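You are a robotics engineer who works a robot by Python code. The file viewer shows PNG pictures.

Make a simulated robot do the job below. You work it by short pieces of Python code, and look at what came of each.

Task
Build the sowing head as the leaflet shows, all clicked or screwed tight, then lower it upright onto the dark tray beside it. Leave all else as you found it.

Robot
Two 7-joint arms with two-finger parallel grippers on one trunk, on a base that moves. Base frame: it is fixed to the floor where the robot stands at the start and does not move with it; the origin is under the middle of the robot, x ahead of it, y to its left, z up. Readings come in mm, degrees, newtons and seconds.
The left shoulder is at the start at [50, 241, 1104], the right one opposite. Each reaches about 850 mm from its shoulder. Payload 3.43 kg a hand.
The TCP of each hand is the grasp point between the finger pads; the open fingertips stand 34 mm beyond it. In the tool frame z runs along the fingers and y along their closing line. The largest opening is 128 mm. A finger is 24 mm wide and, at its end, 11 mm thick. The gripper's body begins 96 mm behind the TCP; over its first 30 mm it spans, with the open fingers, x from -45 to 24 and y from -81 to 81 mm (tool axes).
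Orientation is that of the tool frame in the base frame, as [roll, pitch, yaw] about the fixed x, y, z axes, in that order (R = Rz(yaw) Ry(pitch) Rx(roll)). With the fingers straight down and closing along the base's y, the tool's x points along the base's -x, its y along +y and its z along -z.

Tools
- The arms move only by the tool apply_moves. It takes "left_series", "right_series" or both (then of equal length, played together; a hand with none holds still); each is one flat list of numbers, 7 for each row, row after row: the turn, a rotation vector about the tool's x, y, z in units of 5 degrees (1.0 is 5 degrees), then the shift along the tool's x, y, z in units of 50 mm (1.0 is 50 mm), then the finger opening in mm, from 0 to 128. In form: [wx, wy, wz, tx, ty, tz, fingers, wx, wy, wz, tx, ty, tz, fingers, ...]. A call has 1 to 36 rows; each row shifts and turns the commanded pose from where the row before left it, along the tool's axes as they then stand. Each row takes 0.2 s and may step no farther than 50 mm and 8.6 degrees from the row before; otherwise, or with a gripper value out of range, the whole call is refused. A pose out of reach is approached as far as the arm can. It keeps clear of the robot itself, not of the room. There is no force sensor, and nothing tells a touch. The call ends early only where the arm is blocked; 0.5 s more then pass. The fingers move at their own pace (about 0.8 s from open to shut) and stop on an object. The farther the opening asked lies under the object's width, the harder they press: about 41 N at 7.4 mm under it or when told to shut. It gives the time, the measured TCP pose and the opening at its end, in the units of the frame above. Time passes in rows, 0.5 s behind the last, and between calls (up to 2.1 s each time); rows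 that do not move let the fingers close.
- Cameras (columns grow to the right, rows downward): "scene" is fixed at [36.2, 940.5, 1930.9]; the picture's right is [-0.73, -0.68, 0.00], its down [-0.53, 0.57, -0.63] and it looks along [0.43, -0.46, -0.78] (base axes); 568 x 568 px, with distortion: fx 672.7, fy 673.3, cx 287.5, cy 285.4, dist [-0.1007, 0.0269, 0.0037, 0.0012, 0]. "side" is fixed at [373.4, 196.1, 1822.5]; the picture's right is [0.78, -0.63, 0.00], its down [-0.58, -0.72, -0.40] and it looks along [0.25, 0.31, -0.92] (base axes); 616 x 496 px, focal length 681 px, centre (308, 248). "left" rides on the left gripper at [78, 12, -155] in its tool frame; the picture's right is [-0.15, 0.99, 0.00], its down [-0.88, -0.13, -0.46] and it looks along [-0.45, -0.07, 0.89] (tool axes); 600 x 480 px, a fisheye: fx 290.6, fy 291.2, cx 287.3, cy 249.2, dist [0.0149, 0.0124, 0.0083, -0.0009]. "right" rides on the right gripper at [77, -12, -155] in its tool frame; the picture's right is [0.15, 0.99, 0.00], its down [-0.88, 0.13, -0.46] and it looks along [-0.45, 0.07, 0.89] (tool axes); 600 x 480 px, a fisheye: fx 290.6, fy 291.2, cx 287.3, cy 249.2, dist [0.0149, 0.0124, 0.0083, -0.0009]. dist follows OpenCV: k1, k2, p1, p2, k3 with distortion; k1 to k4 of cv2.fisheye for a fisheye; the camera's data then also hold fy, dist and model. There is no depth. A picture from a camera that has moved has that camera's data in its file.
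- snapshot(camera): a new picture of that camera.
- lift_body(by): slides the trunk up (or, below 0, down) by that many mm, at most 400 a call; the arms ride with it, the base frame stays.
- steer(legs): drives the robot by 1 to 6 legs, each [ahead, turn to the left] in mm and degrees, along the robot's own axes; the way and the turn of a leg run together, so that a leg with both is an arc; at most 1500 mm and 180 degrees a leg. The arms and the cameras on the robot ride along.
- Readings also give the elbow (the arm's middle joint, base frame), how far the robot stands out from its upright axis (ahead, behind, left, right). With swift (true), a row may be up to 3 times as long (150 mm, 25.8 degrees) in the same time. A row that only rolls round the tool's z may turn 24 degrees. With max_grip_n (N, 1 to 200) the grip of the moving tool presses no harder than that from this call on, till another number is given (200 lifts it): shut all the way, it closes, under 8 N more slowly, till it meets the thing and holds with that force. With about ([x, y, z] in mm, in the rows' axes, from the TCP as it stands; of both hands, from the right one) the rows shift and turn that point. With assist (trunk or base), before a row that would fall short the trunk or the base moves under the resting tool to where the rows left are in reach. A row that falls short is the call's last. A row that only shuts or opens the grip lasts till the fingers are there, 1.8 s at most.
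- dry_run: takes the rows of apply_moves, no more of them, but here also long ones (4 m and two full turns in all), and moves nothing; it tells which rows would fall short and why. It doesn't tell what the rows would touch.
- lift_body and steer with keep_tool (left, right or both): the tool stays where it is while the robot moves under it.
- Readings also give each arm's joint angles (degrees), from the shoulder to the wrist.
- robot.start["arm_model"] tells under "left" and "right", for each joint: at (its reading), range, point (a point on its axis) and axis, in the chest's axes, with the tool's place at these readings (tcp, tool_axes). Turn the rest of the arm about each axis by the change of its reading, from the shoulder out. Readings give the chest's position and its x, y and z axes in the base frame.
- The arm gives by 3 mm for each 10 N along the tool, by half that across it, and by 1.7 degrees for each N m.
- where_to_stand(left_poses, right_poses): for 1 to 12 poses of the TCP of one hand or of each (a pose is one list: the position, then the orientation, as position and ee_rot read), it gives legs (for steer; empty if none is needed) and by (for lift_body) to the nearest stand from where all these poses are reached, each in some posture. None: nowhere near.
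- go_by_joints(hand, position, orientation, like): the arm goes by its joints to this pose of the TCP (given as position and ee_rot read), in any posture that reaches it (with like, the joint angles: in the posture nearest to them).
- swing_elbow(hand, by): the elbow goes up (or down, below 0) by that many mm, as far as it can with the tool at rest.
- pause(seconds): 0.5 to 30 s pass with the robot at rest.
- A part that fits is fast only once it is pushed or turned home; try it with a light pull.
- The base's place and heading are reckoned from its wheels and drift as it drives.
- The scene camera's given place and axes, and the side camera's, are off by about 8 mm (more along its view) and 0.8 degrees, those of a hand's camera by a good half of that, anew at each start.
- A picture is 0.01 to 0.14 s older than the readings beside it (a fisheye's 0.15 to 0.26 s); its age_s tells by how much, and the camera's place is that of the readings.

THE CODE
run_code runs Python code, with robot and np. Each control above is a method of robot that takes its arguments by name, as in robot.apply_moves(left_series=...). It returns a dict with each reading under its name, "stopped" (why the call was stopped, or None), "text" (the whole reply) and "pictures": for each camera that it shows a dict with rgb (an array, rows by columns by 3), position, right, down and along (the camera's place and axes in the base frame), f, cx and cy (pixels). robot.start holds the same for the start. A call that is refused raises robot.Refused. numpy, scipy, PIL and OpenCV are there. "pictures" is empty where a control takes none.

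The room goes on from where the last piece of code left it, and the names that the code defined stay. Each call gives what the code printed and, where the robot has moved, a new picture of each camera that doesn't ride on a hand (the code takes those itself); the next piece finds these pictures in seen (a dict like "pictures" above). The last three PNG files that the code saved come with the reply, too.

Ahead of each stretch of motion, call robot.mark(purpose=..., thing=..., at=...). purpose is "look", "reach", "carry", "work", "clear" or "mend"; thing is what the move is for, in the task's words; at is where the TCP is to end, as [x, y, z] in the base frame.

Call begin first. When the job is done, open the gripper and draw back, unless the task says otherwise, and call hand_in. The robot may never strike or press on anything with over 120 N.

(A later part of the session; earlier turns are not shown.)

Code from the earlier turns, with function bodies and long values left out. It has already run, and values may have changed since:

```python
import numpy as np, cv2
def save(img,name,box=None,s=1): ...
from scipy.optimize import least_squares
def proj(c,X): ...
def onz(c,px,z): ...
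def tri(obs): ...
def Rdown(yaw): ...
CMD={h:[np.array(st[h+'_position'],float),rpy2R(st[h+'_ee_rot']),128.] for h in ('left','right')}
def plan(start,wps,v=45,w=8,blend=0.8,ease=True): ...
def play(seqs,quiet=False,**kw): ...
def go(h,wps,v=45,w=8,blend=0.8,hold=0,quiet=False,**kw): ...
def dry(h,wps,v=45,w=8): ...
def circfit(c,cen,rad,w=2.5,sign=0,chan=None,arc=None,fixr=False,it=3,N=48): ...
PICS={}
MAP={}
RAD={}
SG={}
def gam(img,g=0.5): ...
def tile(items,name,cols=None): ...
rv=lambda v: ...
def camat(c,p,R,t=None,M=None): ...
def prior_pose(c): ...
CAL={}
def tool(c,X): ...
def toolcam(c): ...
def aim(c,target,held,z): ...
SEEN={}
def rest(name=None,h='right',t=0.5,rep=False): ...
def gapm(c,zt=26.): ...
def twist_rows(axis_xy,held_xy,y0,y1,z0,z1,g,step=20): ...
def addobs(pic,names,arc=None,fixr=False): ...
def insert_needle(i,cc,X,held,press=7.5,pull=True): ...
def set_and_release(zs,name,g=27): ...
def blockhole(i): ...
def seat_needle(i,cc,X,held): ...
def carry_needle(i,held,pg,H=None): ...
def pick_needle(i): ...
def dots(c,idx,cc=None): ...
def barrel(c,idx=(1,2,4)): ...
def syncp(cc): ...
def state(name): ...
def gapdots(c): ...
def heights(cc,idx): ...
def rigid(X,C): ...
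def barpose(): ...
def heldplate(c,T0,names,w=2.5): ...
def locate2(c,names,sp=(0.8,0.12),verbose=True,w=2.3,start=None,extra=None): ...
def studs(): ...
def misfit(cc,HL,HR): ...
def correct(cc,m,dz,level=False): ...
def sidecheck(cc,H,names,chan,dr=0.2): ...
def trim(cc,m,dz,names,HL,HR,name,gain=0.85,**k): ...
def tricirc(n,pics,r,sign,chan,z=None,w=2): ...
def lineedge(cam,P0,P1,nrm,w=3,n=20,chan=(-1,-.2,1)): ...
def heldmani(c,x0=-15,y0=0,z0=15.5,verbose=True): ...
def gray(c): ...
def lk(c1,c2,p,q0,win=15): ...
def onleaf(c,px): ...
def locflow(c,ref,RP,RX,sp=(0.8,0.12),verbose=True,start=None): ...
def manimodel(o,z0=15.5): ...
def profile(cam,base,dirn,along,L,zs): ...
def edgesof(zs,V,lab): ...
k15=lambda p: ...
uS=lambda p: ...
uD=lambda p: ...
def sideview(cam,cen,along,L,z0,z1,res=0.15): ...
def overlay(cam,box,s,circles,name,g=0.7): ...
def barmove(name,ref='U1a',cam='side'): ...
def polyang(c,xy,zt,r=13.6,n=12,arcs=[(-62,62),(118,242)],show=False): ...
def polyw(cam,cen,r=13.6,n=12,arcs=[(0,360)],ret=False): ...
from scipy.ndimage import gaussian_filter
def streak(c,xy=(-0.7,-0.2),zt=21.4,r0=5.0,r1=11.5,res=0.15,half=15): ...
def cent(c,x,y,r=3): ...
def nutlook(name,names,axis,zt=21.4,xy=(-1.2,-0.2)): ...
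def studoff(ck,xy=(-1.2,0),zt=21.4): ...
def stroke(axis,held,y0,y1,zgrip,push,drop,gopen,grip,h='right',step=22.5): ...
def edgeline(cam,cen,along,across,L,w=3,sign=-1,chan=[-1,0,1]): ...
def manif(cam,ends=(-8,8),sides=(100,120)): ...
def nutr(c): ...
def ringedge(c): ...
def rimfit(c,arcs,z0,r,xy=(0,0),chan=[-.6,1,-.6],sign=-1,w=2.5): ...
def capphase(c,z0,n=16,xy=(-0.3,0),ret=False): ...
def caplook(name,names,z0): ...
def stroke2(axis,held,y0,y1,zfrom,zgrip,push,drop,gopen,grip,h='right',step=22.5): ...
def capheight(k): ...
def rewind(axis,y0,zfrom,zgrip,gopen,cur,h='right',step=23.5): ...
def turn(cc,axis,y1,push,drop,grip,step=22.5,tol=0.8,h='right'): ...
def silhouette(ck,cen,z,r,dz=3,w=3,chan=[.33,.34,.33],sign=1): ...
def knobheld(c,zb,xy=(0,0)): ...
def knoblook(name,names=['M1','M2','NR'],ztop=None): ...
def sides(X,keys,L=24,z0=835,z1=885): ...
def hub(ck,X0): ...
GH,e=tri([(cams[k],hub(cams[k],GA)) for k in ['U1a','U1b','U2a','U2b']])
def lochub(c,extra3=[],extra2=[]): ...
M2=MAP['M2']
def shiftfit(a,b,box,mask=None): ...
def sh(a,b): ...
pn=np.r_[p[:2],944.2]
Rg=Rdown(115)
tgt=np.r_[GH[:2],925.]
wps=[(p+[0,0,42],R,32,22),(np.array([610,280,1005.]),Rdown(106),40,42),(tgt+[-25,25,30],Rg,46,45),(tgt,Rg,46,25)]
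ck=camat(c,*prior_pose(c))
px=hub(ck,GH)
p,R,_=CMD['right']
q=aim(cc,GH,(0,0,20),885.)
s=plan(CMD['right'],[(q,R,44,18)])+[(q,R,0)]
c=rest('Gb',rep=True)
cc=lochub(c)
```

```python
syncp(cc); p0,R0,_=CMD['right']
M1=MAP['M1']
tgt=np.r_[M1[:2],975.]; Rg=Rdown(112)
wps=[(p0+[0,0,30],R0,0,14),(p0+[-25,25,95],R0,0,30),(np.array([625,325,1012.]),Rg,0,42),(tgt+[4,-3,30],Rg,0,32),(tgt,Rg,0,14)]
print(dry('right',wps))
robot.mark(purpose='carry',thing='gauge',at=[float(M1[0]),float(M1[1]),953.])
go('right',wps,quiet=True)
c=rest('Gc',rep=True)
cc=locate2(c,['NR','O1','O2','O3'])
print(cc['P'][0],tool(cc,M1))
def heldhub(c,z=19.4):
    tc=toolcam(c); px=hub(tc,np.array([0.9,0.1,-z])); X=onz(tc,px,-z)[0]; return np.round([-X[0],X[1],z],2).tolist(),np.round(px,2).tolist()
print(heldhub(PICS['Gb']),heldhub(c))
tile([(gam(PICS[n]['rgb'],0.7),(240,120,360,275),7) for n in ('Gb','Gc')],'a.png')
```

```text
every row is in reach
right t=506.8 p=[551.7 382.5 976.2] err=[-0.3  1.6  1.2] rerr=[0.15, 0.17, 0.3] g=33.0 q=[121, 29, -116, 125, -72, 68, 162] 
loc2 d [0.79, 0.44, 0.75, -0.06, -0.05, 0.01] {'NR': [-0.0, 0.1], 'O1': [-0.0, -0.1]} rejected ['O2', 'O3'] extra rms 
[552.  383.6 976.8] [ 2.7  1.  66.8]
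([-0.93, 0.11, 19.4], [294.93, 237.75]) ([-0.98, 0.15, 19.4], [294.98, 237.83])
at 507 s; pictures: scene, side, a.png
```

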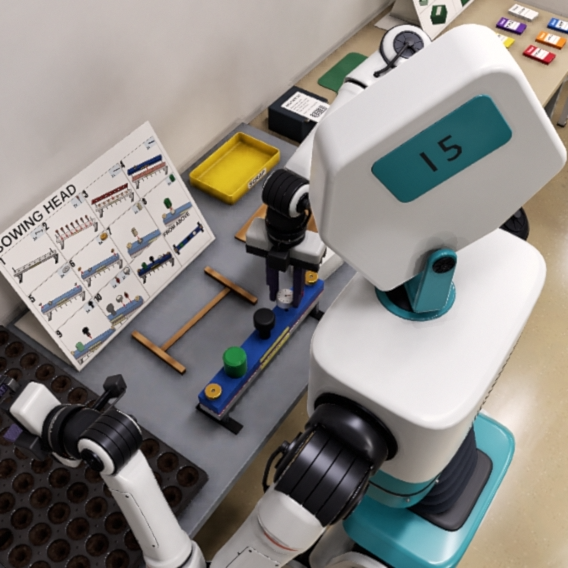

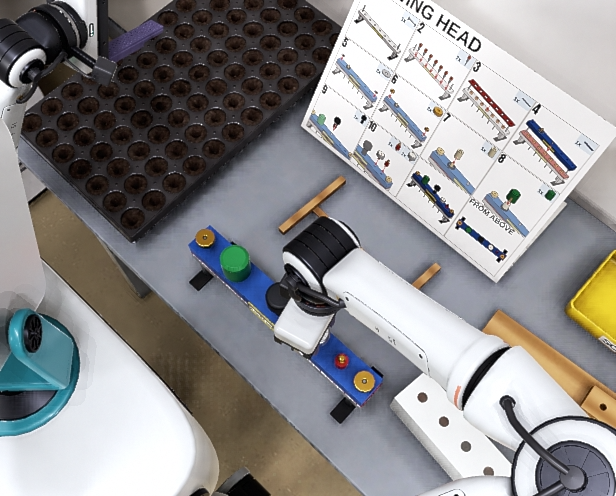

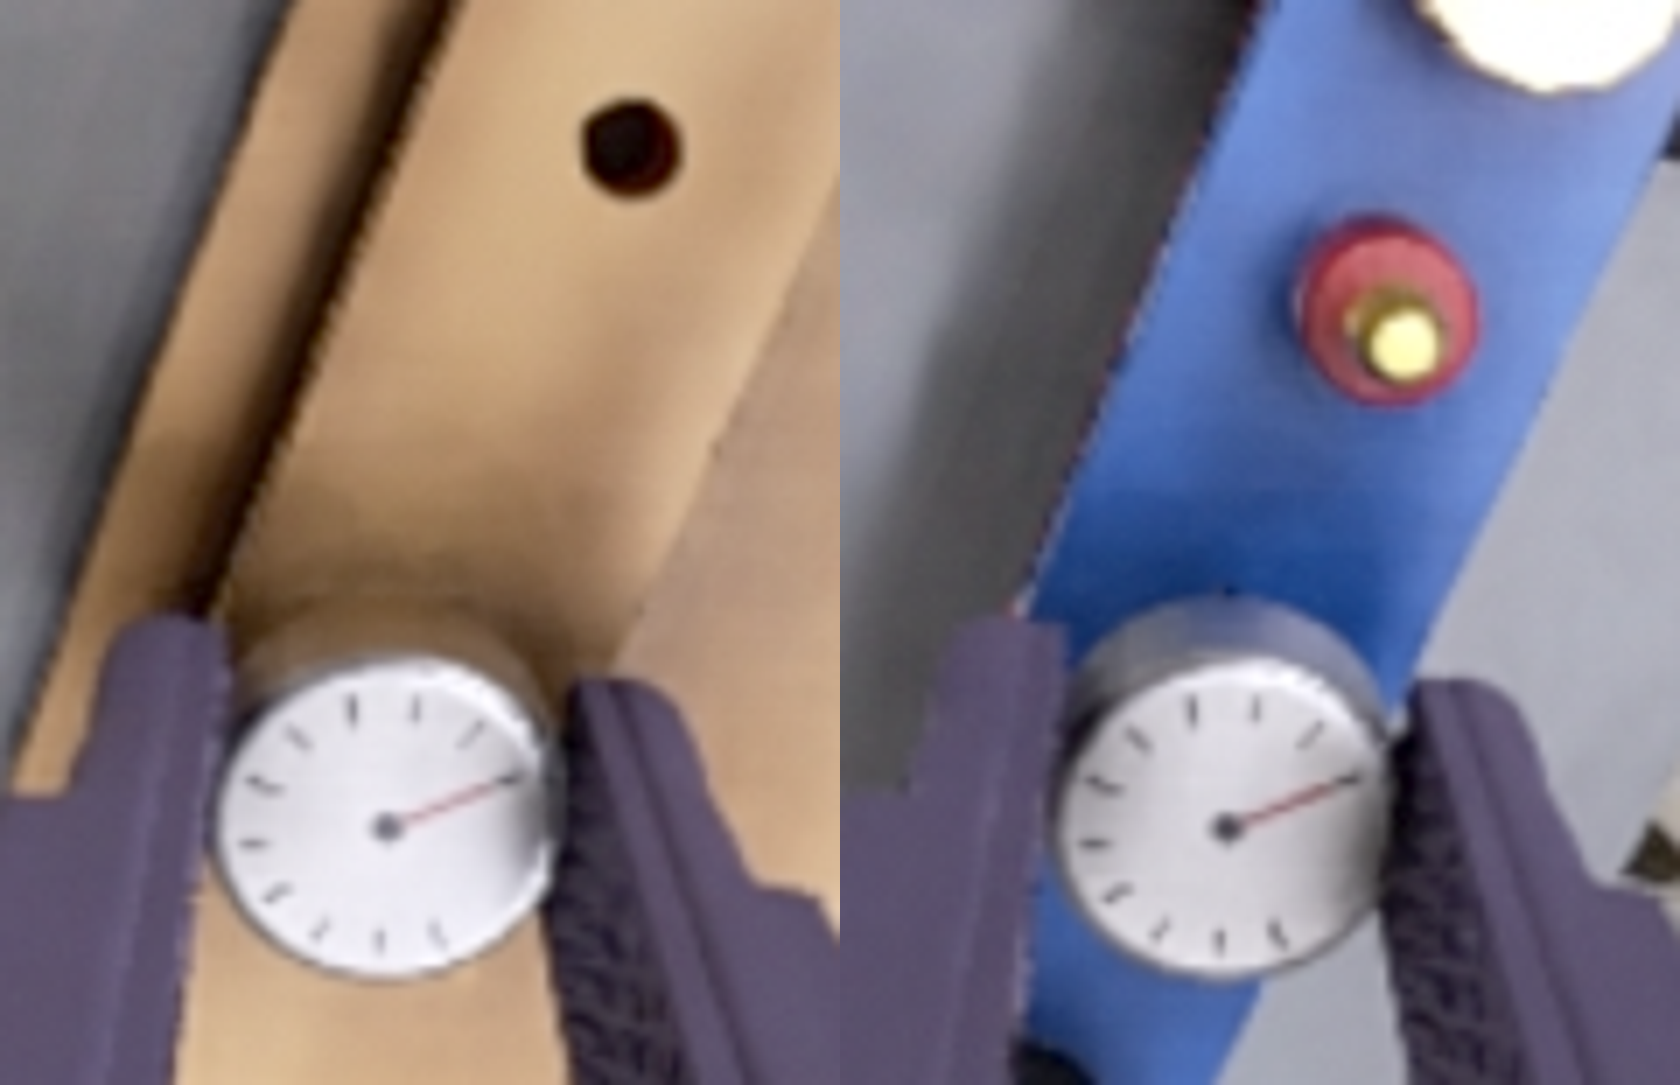

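```python
X,r_,e=circfit(cc,np.r_[M2[:2],937.4],3.2,w=1.5,sign=-1); print(X,r_,e,M2)
MAP['VN']=np.r_[M2[:2],937.4]; RAD['VN']=r_; SG['VN']=(-1,[.33,.34,.33])
cc=locate2(c,['NR','O1','VN']); print(tool(cc,M1))
HG=np.array([-0.8,0.1,45.])
syncp(cc); R=CMD['right'][1]
q=aim(cc,M1,HG,968.)
play({'right':[(np.r_[q[:2],973.],R,0),(q,R,0)]},quiet=True)
c=rest('Gd',rep=True)
cc=locate2(c,['NR','O1','O2','VN']); print(cc['P'][0],tool(cc,M1),heldhub(c))
save(gam(c['rgb'],0.7),'a.png',(180,70,420,290),5)
```

```text
[557.6 339.9 937.4] 3.0554594305256924 0.10341222422002327 [557.9 339.6 910. ]
loc2 d [0.96, 0.27, 0.24, -0.05, -0.03, -0.02] {'NR': [0.1, 0.4], 'O1': [-0.0, -0.1], 'VN': [-0.1, -0.1]} rejected [] extra rms 
[ 2.5  1.  66.3]
right t=507.9 p=[553.7 379.3 969.2] err=[ 1.2 -0.8  1.2] rerr=[0.15, 0.17, 0.3] g=32.7 q=[120, 30, -116, 125, -74, 67, 162] 
loc2 d [0.24, -0.14, 0.05, -0.04, -0.01, -0.06] {'NR': [0.2, 0.3], 'O1': [-0.0, -0.1], 'VN': [-0.2, -0.2]} rejected ['O2'] extra rms 
[553.3 379.4 968.8] [-1.7  0.5 58.8] ([-0.0, -0.2, 19.4], [294.67, 236.41])
at 508 s; pictures: scene, side, a.png
```

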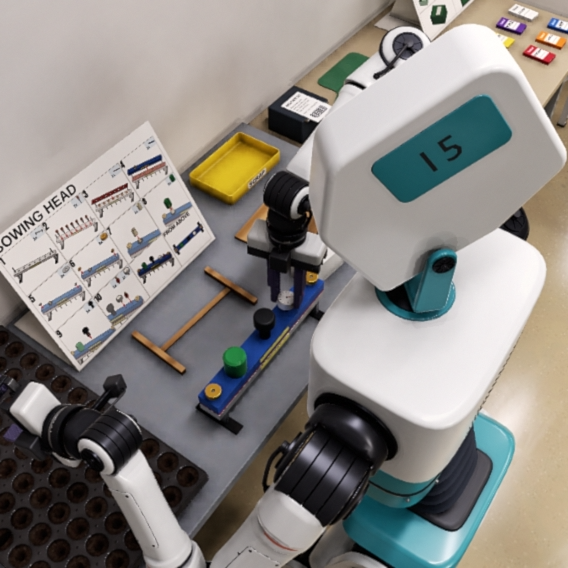

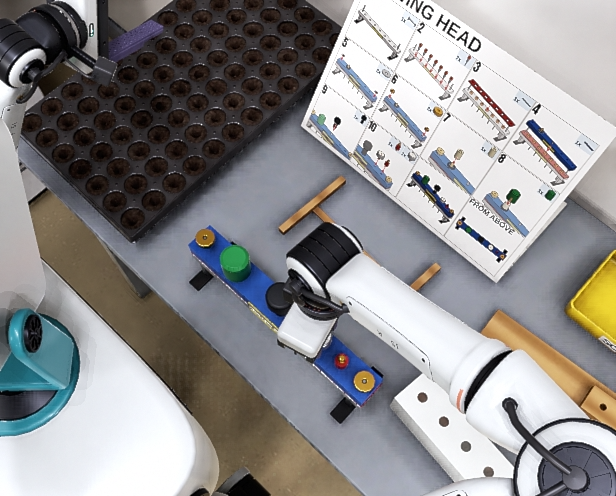

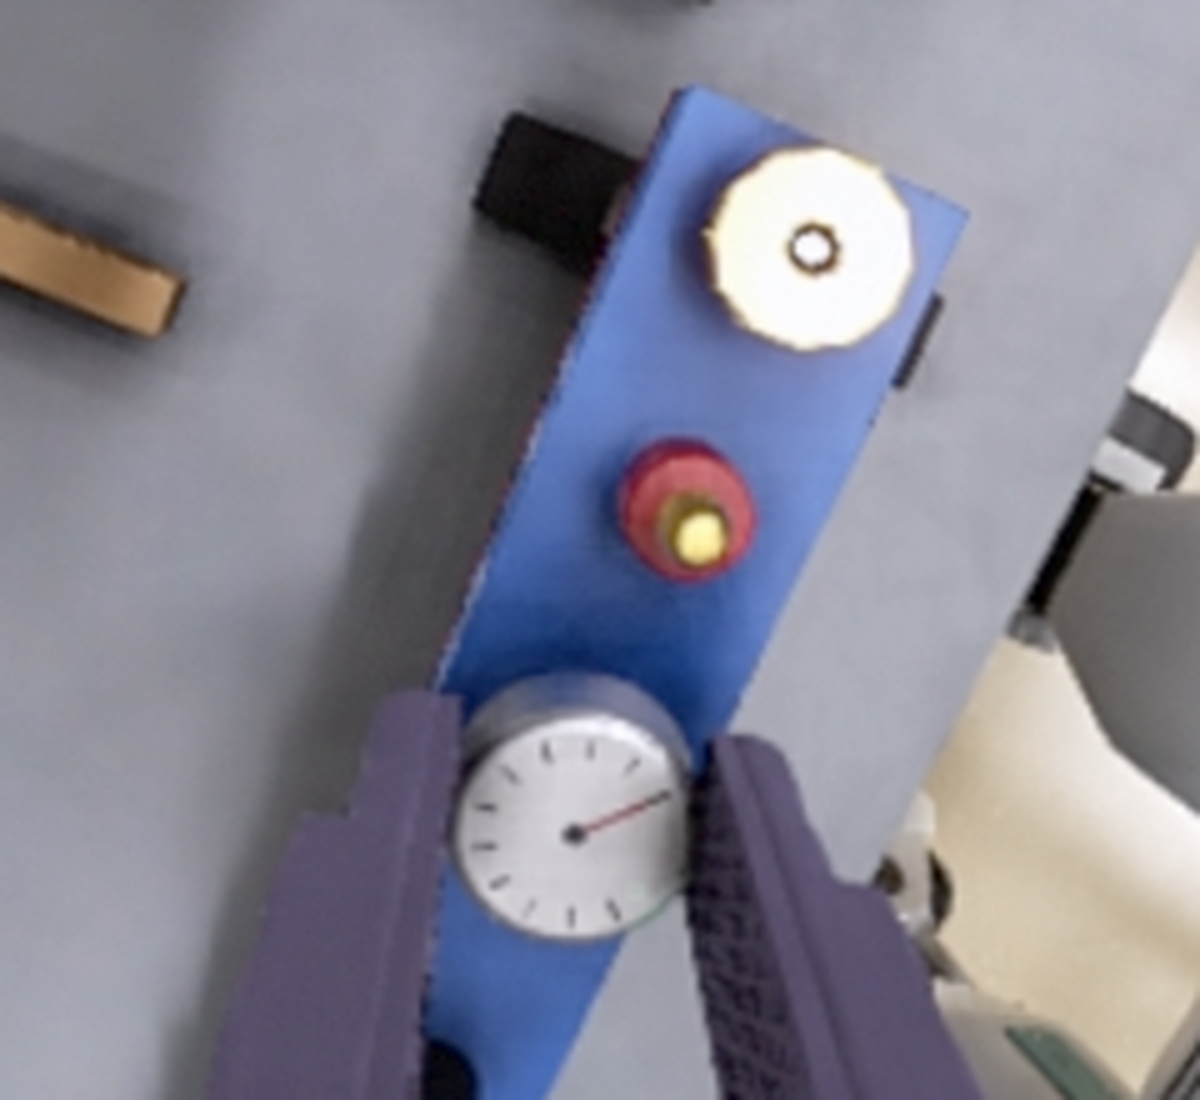

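```python
from scipy.ndimage import map_coordinates
def gray(c): return cv2.GaussianBlur(c['rgb'].astype(np.float32)[...,1],(0,0),0.6)
def dialpose(ref,cur,X0=np.array([0.98,0.15,-19.4]),rmax=15.0):
    # planar patch alignment in tool-fixed frame
    tr,tcur=toolcam(ref),toolcam(cur); A,B=gray(ref),gray(cur)
    a,b=np.meshgrid(np.arange(-rmax,rmax+.1,0.4),np.arange(-rmax,rmax+.1,0.4)); m=np.hypot(a,b)<rmax
    P=np.c_[a[m],b[m],0*a[m]]
    hp=lambda I:I-cv2.GaussianBlur(I,(0,0),2.0)
    A,B=hp(A),hp(B)
    pa=proj(tr,X0+P); va=map_coordinates(A,[pa[:,1],pa[:,0]],order=3)
    def f(d):
        pb=proj(tcur,X0+d[:3]+P@rv(d[3:6]).T); return map_coordinates(B,[pb[:,1],pb[:,0]],order=3)*d[6]-va
    best=None
    for y0 in (-4,0,4):
        s=least_squares(f,[-0.9,-0.3,0.01,0.01,0.01,y0+.01,1],loss='soft_l1',f_scale=3,diff_step=None,jac='3-point')
        if best is None or s.cost<best.cost: best=s
    return np.round(best.x,2).tolist(),round(best.cost)
print(dialpose(PICS['Gc'],PICS['Gb'])); print(dialpose(PICS['Gc'],PICS['Gd']))
tile([(gam(PICS[n]['rgb'],0.7),(255,195,335,270),12) for n in ('Gc','Gd')],'a.png')
tile([(gam(SEEN[n]['scene']['rgb'],0.7),(260,270,315,325),16) for n in ('Gc','Gd')],'b.png')
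```

```text
([0.76, 0.14, -1.78, -1.15, -0.98, -0.32, 1.0], 21489)
([0.31, -0.16, -2.82, 2.06, -0.67, 2.19, 0.99], 14999)
at 508 s; pictures: a.png, b.png
```

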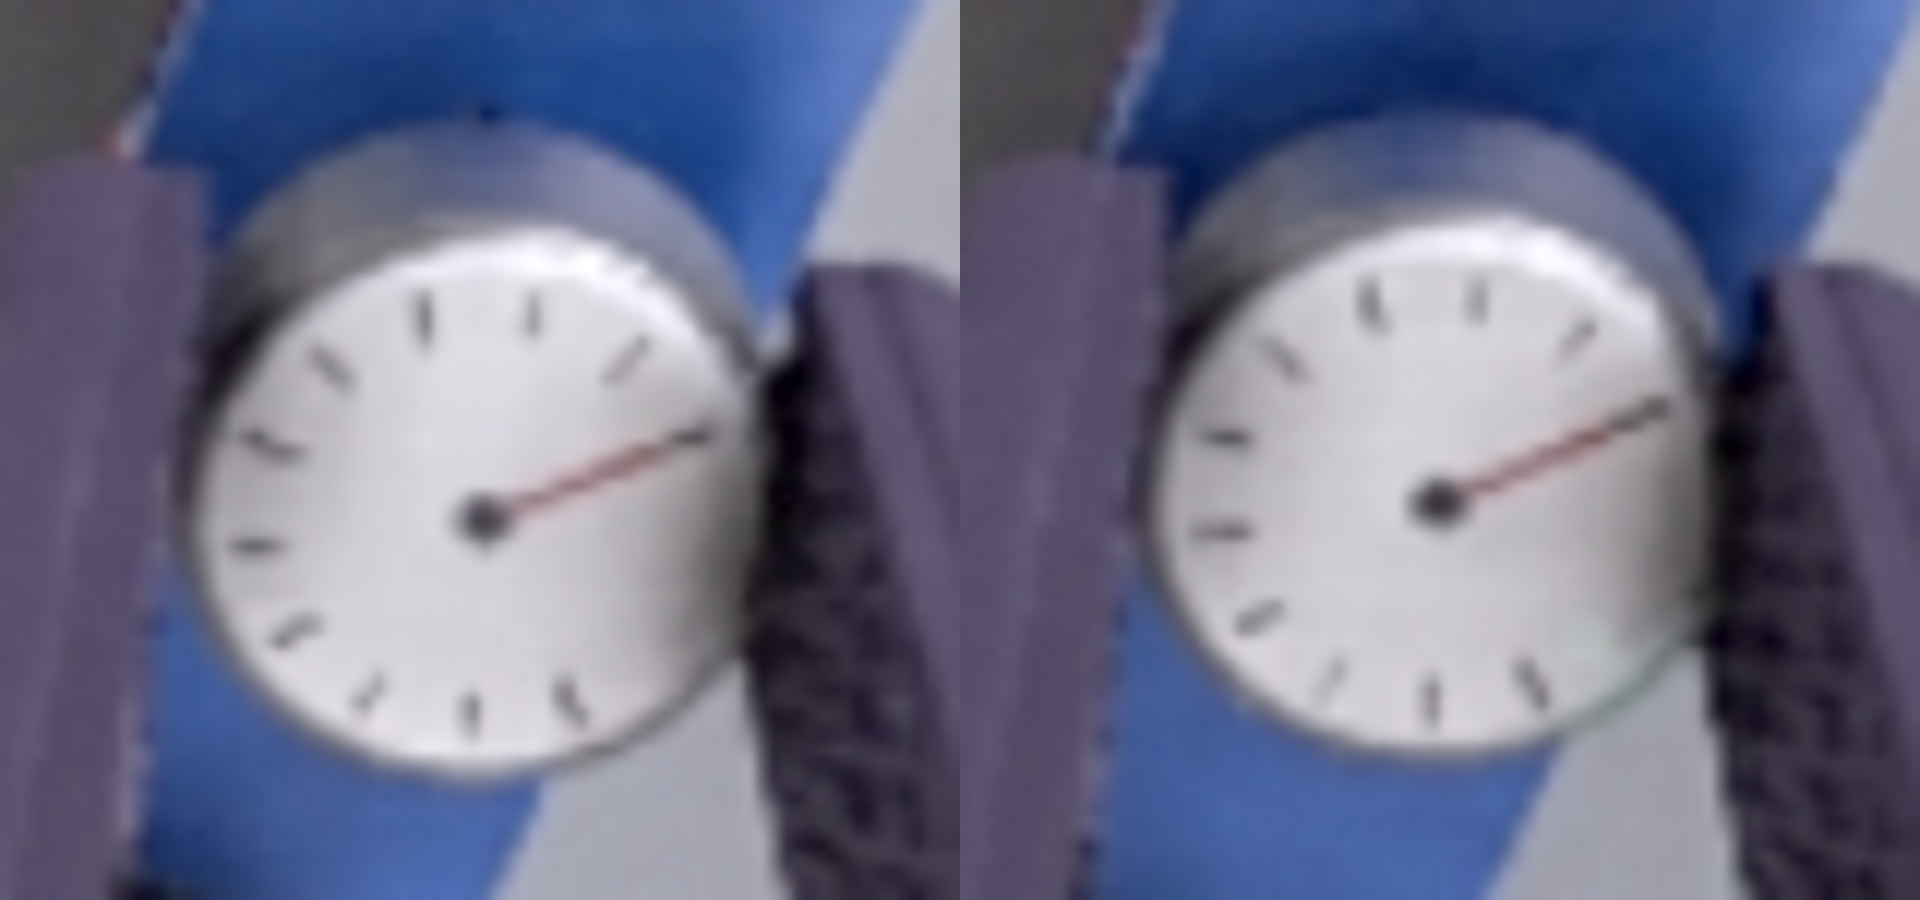

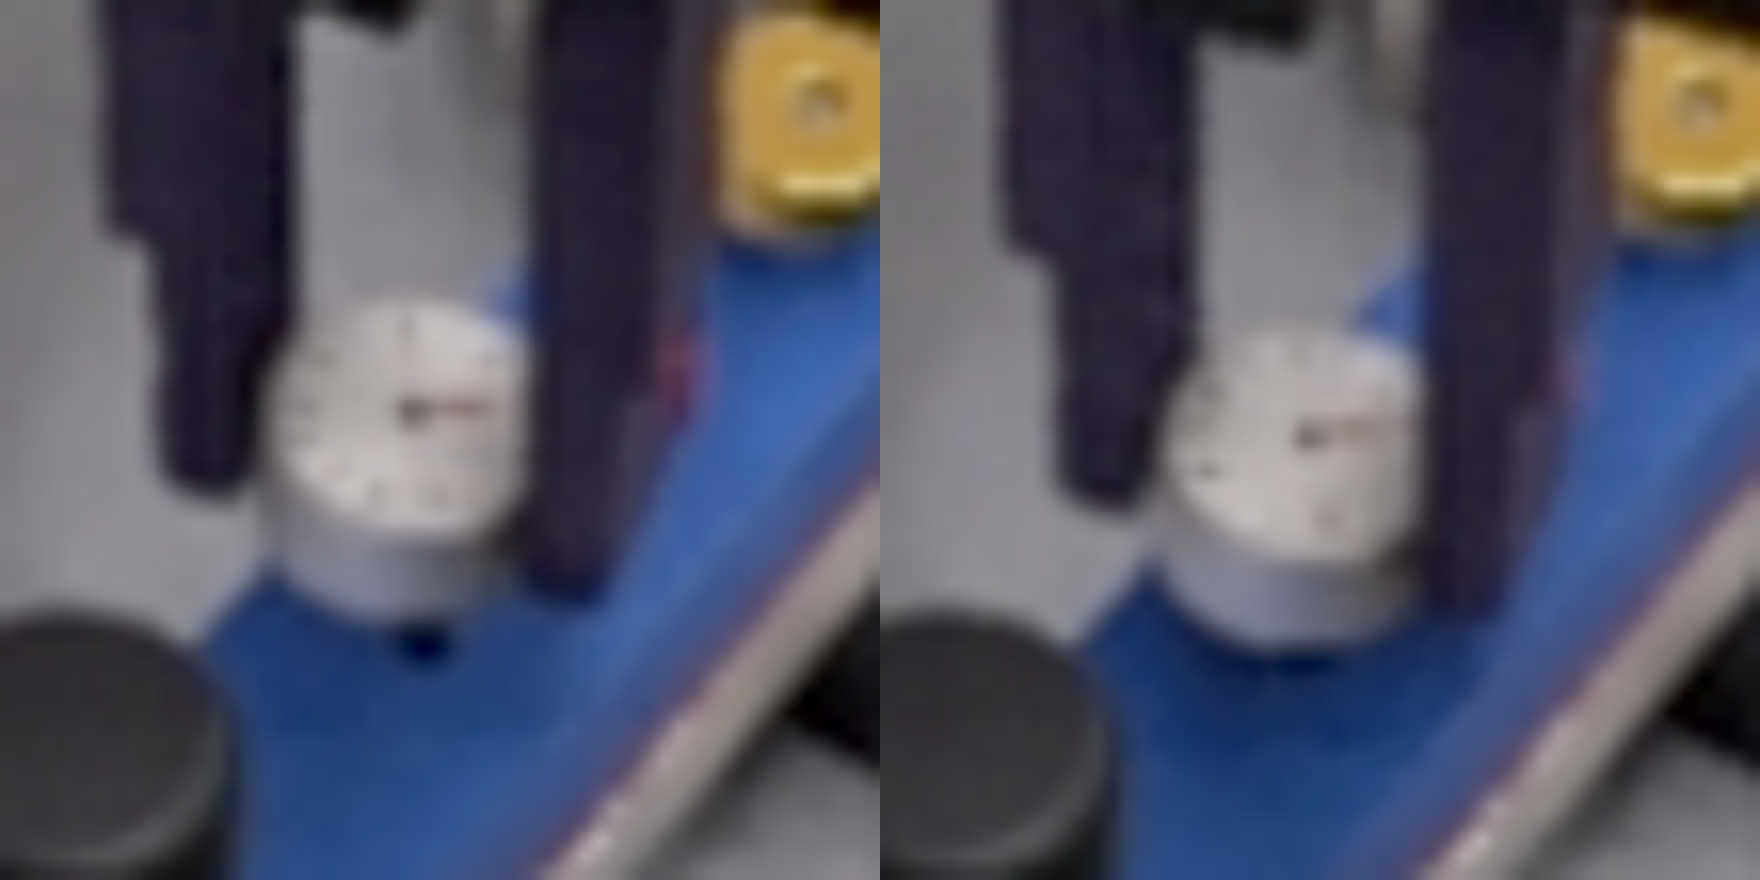

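```python
def hubs(cam,X):
    q=proj(cam,X)[0]; g=cam['rgb'].astype(float)[...,0]
    x,y=int(round(q[0])),int(round(q[1])); sub=gaussian_filter(g[y-3:y+4,x-3:x+4],0.5); j=np.unravel_index(sub.argmin(),sub.shape); x+=j[1]-3; y+=j[0]-3
    s=g[y-2:y+3,x-2:x+3]; w=np.clip(np.percentile(s,60)-8-s,0,None); yy,xx=np.mgrid[y-2:y+3,x-2:x+3]
    return np.array([(w*xx).sum()/w.sum(),(w*yy).sum()/w.sum()])
for n in ('Gc','Gd'):
    ck=locate2(PICS[n],['NR','O1','VN'],verbose=False); p,R=ck['P']; X=p+R@[-0.9,0.1,20]
    S=dict(CAL['S0']); S['rgb']=SEEN[n]['scene']['rgb']
    a=hub(ck,X); b=hubs(S,X); Xt,e=tri([(ck,a),(S,b)])
    print(n,np.round(proj(S,X),2).tolist(),np.round(b,2).tolist(),np.round(Xt,2).tolist(),np.round(tool(ck,Xt),2).tolist(),np.round(e,2).tolist())
# calibrate the scene camera's local offset on the hole M1 and the nut stud
S=dict(CAL['S0']); S['rgb']=SEEN['Ga']['scene']['rgb']
print(np.round(proj(S,M1),2).tolist())
g=S['rgb'].astype(float)[...,2]; q=proj(S,M1)[0]; x,y=int(round(q[0])),int(round(q[1])); s=g[y-4:y+5,x-4:x+5]; w=np.clip(np.median(s)-20-s,0,None); yy,xx=np.mgrid[y-4:y+5,x-4:x+5]
print((w*xx).sum()/w.sum(),(w*yy).sum()/w.sum())
```

```text
Gc [[285.11, 295.06]] [285.54, 295.27] [551.12, 384.34, 956.31] [-1.14, 0.6, 20.03] [0.41, 0.41]
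Gd [[286.14, 295.97]] [286.73, 296.69] [552.31, 380.11, 946.94] [-0.91, 0.61, 21.85] [0.62, 0.62]
[[286.14, 308.95]]
286.06458797327394 309.1247216035635
at 508 s; pictures: none, as the robot has not moved
```

```python
HG=np.array([-0.9,0.0,45.])
syncp(cc); R=CMD['right'][1]
q=aim(cc,M1,HG,956.)+[0,0.3,0]; print(CMD['right'][0],q)
play({'right':[(np.r_[q[:2],968.],R,0),(np.r_[q[:2],964.],R,0),(np.r_[q[:2],960.],R,0),(q,R,0)]},quiet=True)
c=rest('Ge',rep=True)
cc=locate2(c,['NR','O1','O2','VN']); print(cc['P'][0],tool(cc,M1),heldhub(c))
tile([(gam(PICS[n]['rgb'],0.7),(255,195,335,270),12) for n in ('Gd','Ge')],'a.png')
tile([(gam(SEEN[n]['scene']['rgb'],0.7),(260,270,315,325),16) for n in ('Gd','Ge')],'b.png')
```

```text
[553.3 379.4 968.8] [552.5 380.3 956. ]
right t=509.6 p=[552.5 379.5 956.5] err=[ 0.  -0.8  0.5] rerr=[0.13, -0.05, 0.3] g=32.7 q=[119, 29, -118, 125, -76, 66, 163] 
loc2 d [0.82, -0.03, -0.14, -0.02, -0.02, -0.03] {'NR': [0.2, 0.4], 'O1': [-0.0, -0.1], 'VN': [-0.1, -0.2]} rejected ['O2'] extra rms 
[552.6 379.8 956.4] [-1.2  0.2 46.4] ([-0.0, -0.23, 19.4], [294.63, 236.41])
at 510 s; pictures: scene, side, a.png, b.png
```

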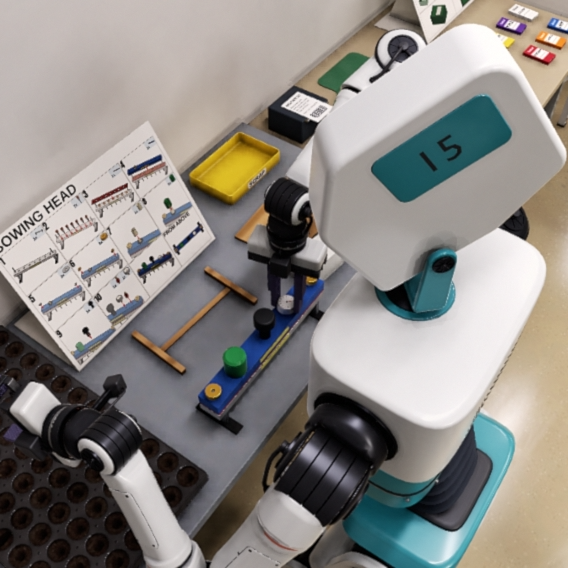

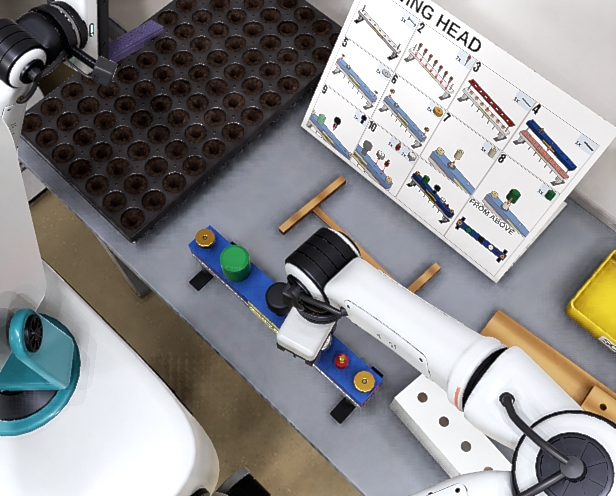

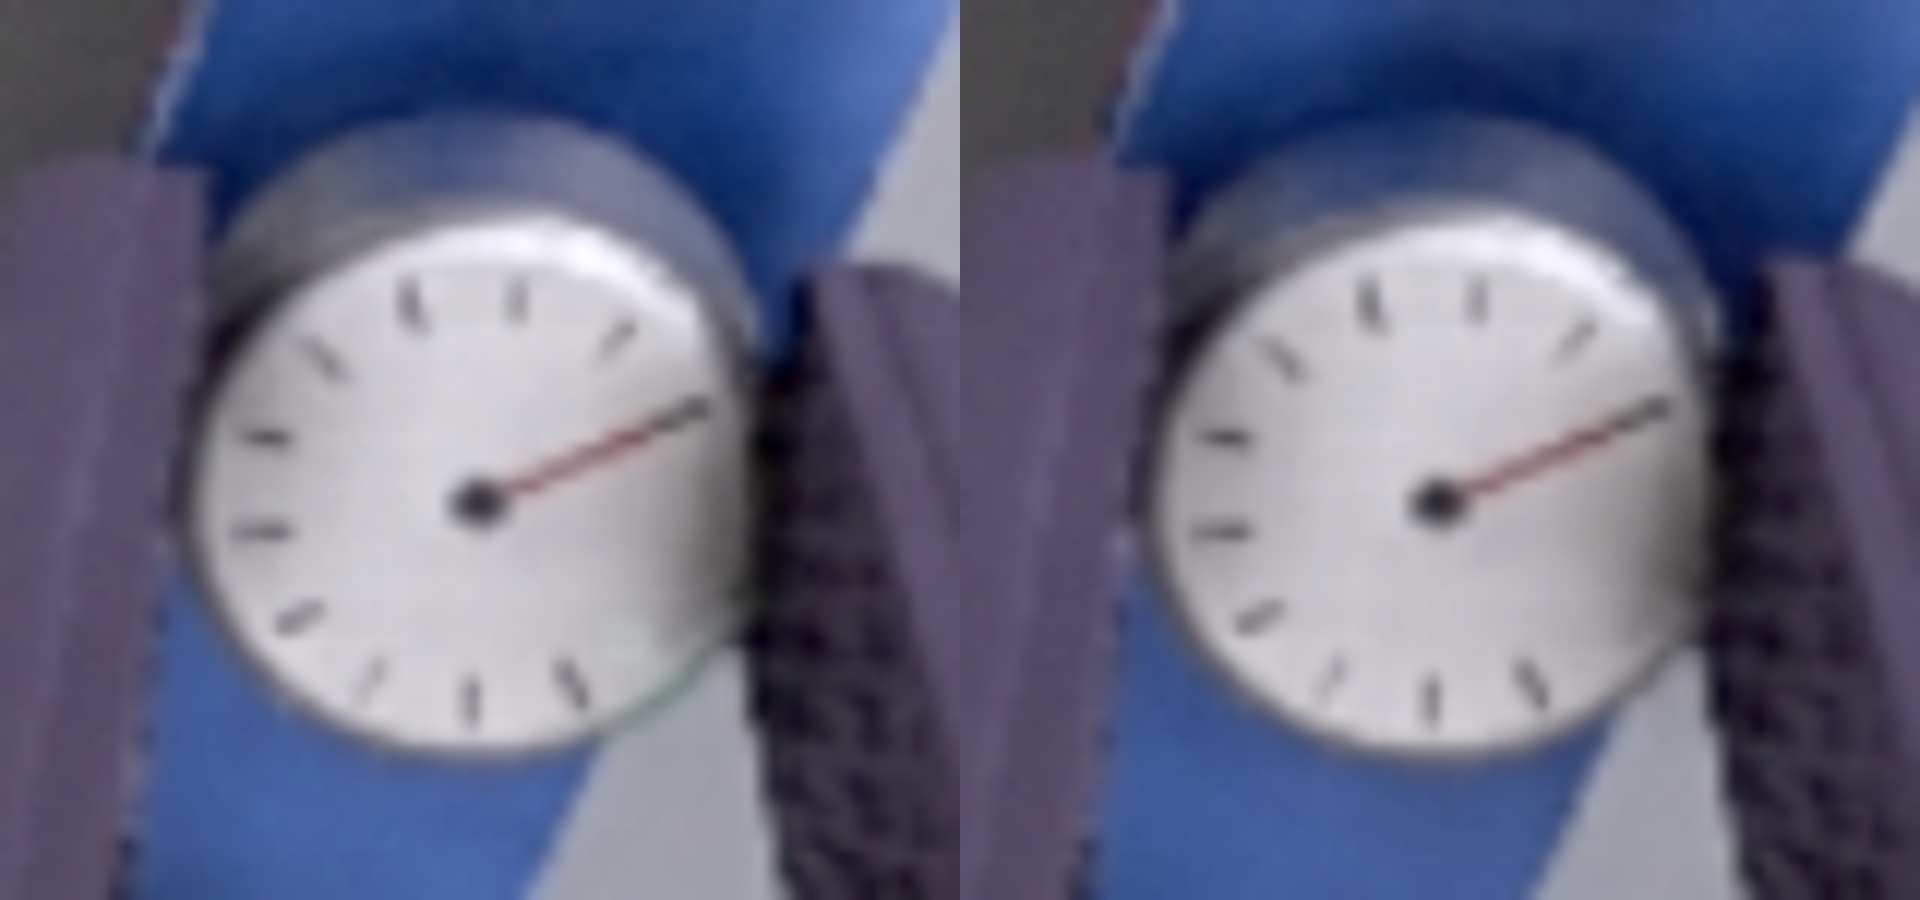

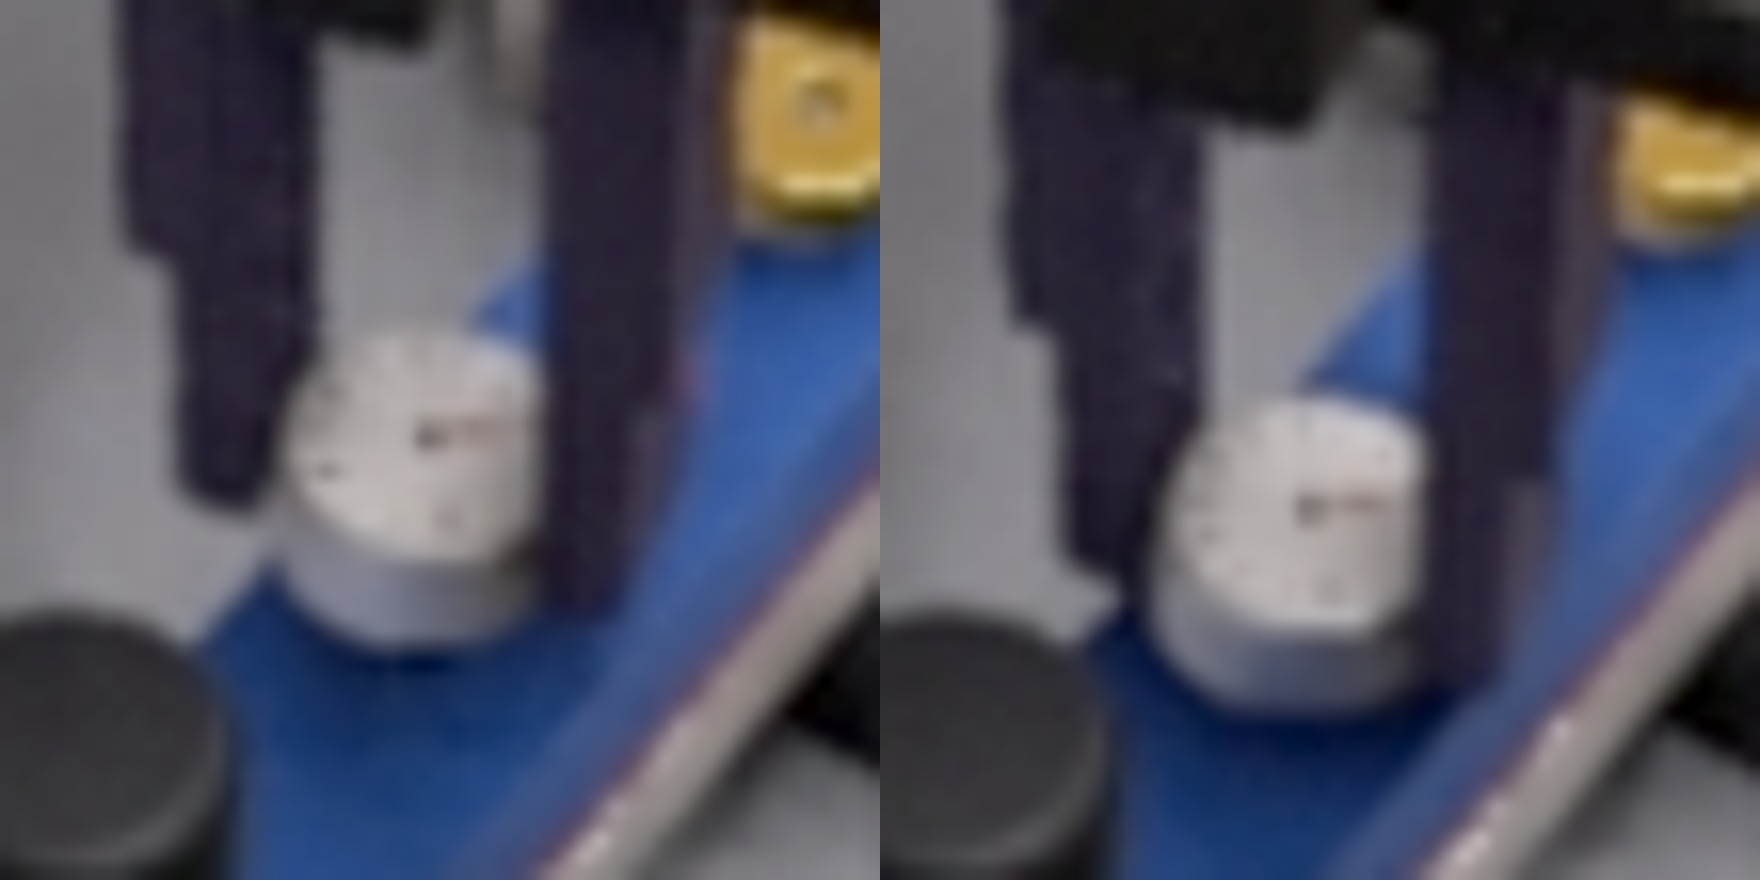

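```python
syncp(cc); p,R,_=CMD['right']
robot.mark(purpose='work',thing='gauge',at=[float(M1[0]),float(M1[1]),955.])
play({'right':[(np.r_[p[:2],954.2],R,0)]},quiet=True)
c=rest('Gf',rep=True)
cc=locate2(c,['NR','O1','VN']); print(cc['P'][0],tool(cc,M1),heldhub(c))
def sh(a,b): print(a,b,[np.round(shiftfit(SEEN[a]['scene']['rgb'],SEEN[b]['scene']['rgb'],bx),2).tolist() for bx in ((262,175,305,225),(248,225,305,270),(200,340,260,410))])
sh('Ge','Gf')
play({'right':[(np.r_[p[:2],950.5],R,0),(np.r_[p[:2],947.],R,0)]},quiet=True)
c=rest('Gg',rep=True)
cc=locate2(c,['NR','O1','VN']); print(cc['P'][0],tool(cc,M1),heldhub(c))
sh('Gf','Gg')
tile([(gam(PICS[n]['rgb'],0.7),(255,145,345,270),7) for n in ('Ge','Gf','Gg')],'a.png')
```

```text
right t=510.6 p=[552.5 379.5 956.5] err=[-0.1 -0.3  2.3] rerr=[0.07, -0.19, -0.0] g=32.7 q=[119, 29, -118, 125, -76, 66, 163] 
loc2 d [0.54, 0.05, -0.15, 0.0, -0.03, 0.03] {'NR': [0.3, 0.4], 'O1': [-0.1, -0.0], 'VN': [-0.1, -0.2]} rejected [] extra rms 
[552.7 379.9 956.3] [-1.2  0.4 46.3] ([-0.0, -0.22, 19.4], [294.63, 236.41])
Ge Gf [[0.02, 0.01], [0.02, 0.0], [0.01, 0.01]]
right t=511.7 p=[552.4 379.5 956.4] err=[-0.2 -0.3  9.4] rerr=[0.02, -0.32, 0.0] g=32.7 q=[119, 29, -118, 125, -76, 66, 163] 
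loc2 d [-0.22, 0.63, -0.2, 0.01, -0.01, -0.01] {'NR': [0.2, 0.4], 'O1': [-0.1, -0.0], 'VN': [-0.1, -0.2]} rejected [] extra rms 
[552.5 379.9 956.3] [-1.2  0.3 46.3] ([0.01, -0.25, 19.4], [294.6, 236.38])
Gf Gg [[0.29, 0.21], [0.15, 0.12], [-0.0, 0.0]]
at 512 s; pictures: scene, side, a.png
```

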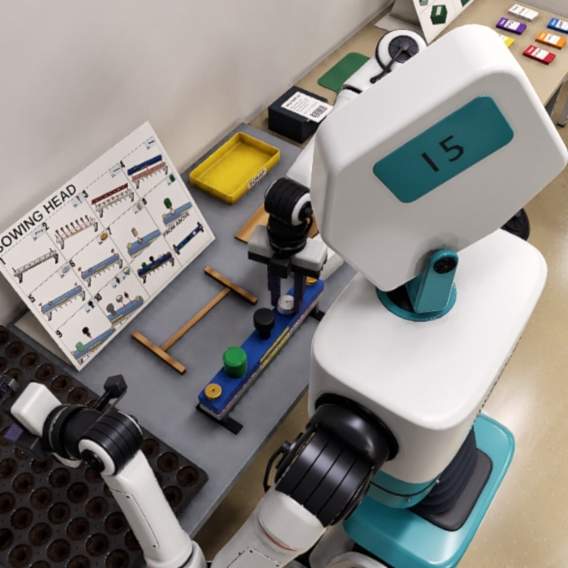

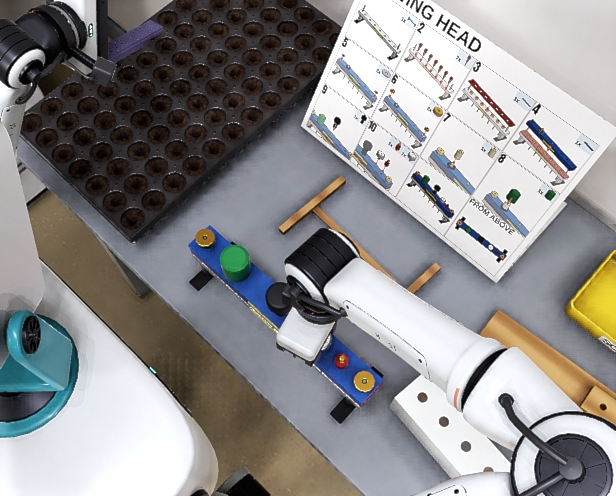

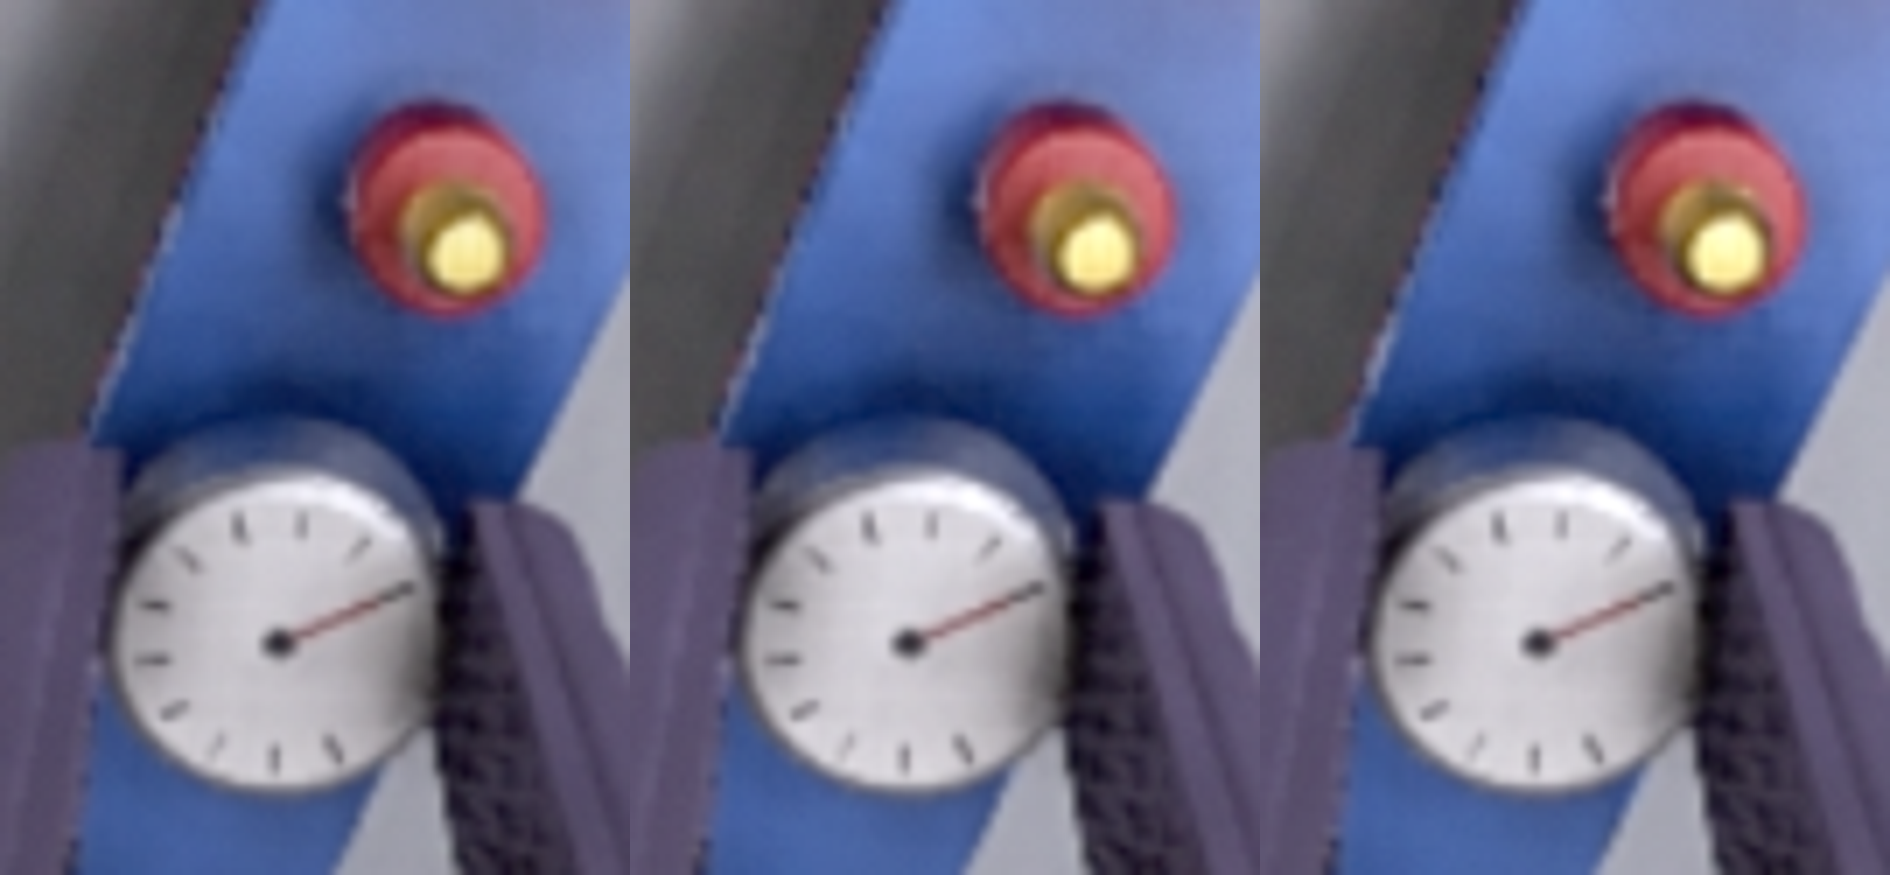

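```python
p,R,_=CMD['right']
play({'right':[(np.r_[p[:2],953],R,0),(np.r_[p[:2],957.5],R,0),(np.r_[p[:2],959.6],R,0)]},quiet=True)
c=rest('Gh',rep=True)
cc=locate2(c,['NR','O1','VN']); print(cc['P'][0],tool(cc,M1),heldhub(c))
sh('Gf','Gh')
tile([(gam(PICS[n]['rgb'],0.7),(255,145,345,270),7) for n in ('Gf','Gh')],'a.png')
```

```text
right t=513.0 p=[552.5 379.4 956.4] err=[-0.1 -0.4 -3.2] rerr=[0.26, -0.11, 0.2] g=32.7 q=[119, 29, -118, 126, -76, 66, 163] 
loc2 d [0.25, 0.47, -0.1, -0.02, -0.01, -0.05] {'NR': [0.2, 0.4], 'O1': [-0.0, -0.0], 'VN': [-0.2, -0.2]} rejected [] extra rms 
[552.7 379.7 956.4] [-1.2  0.2 46.4] ([-0.02, -0.3, 19.4], [294.52, 236.43])
Gf Gh [[0.27, -0.17], [0.18, -0.11], [0.0, 0.0]]
at 513 s; pictures: scene, side, a.png
```

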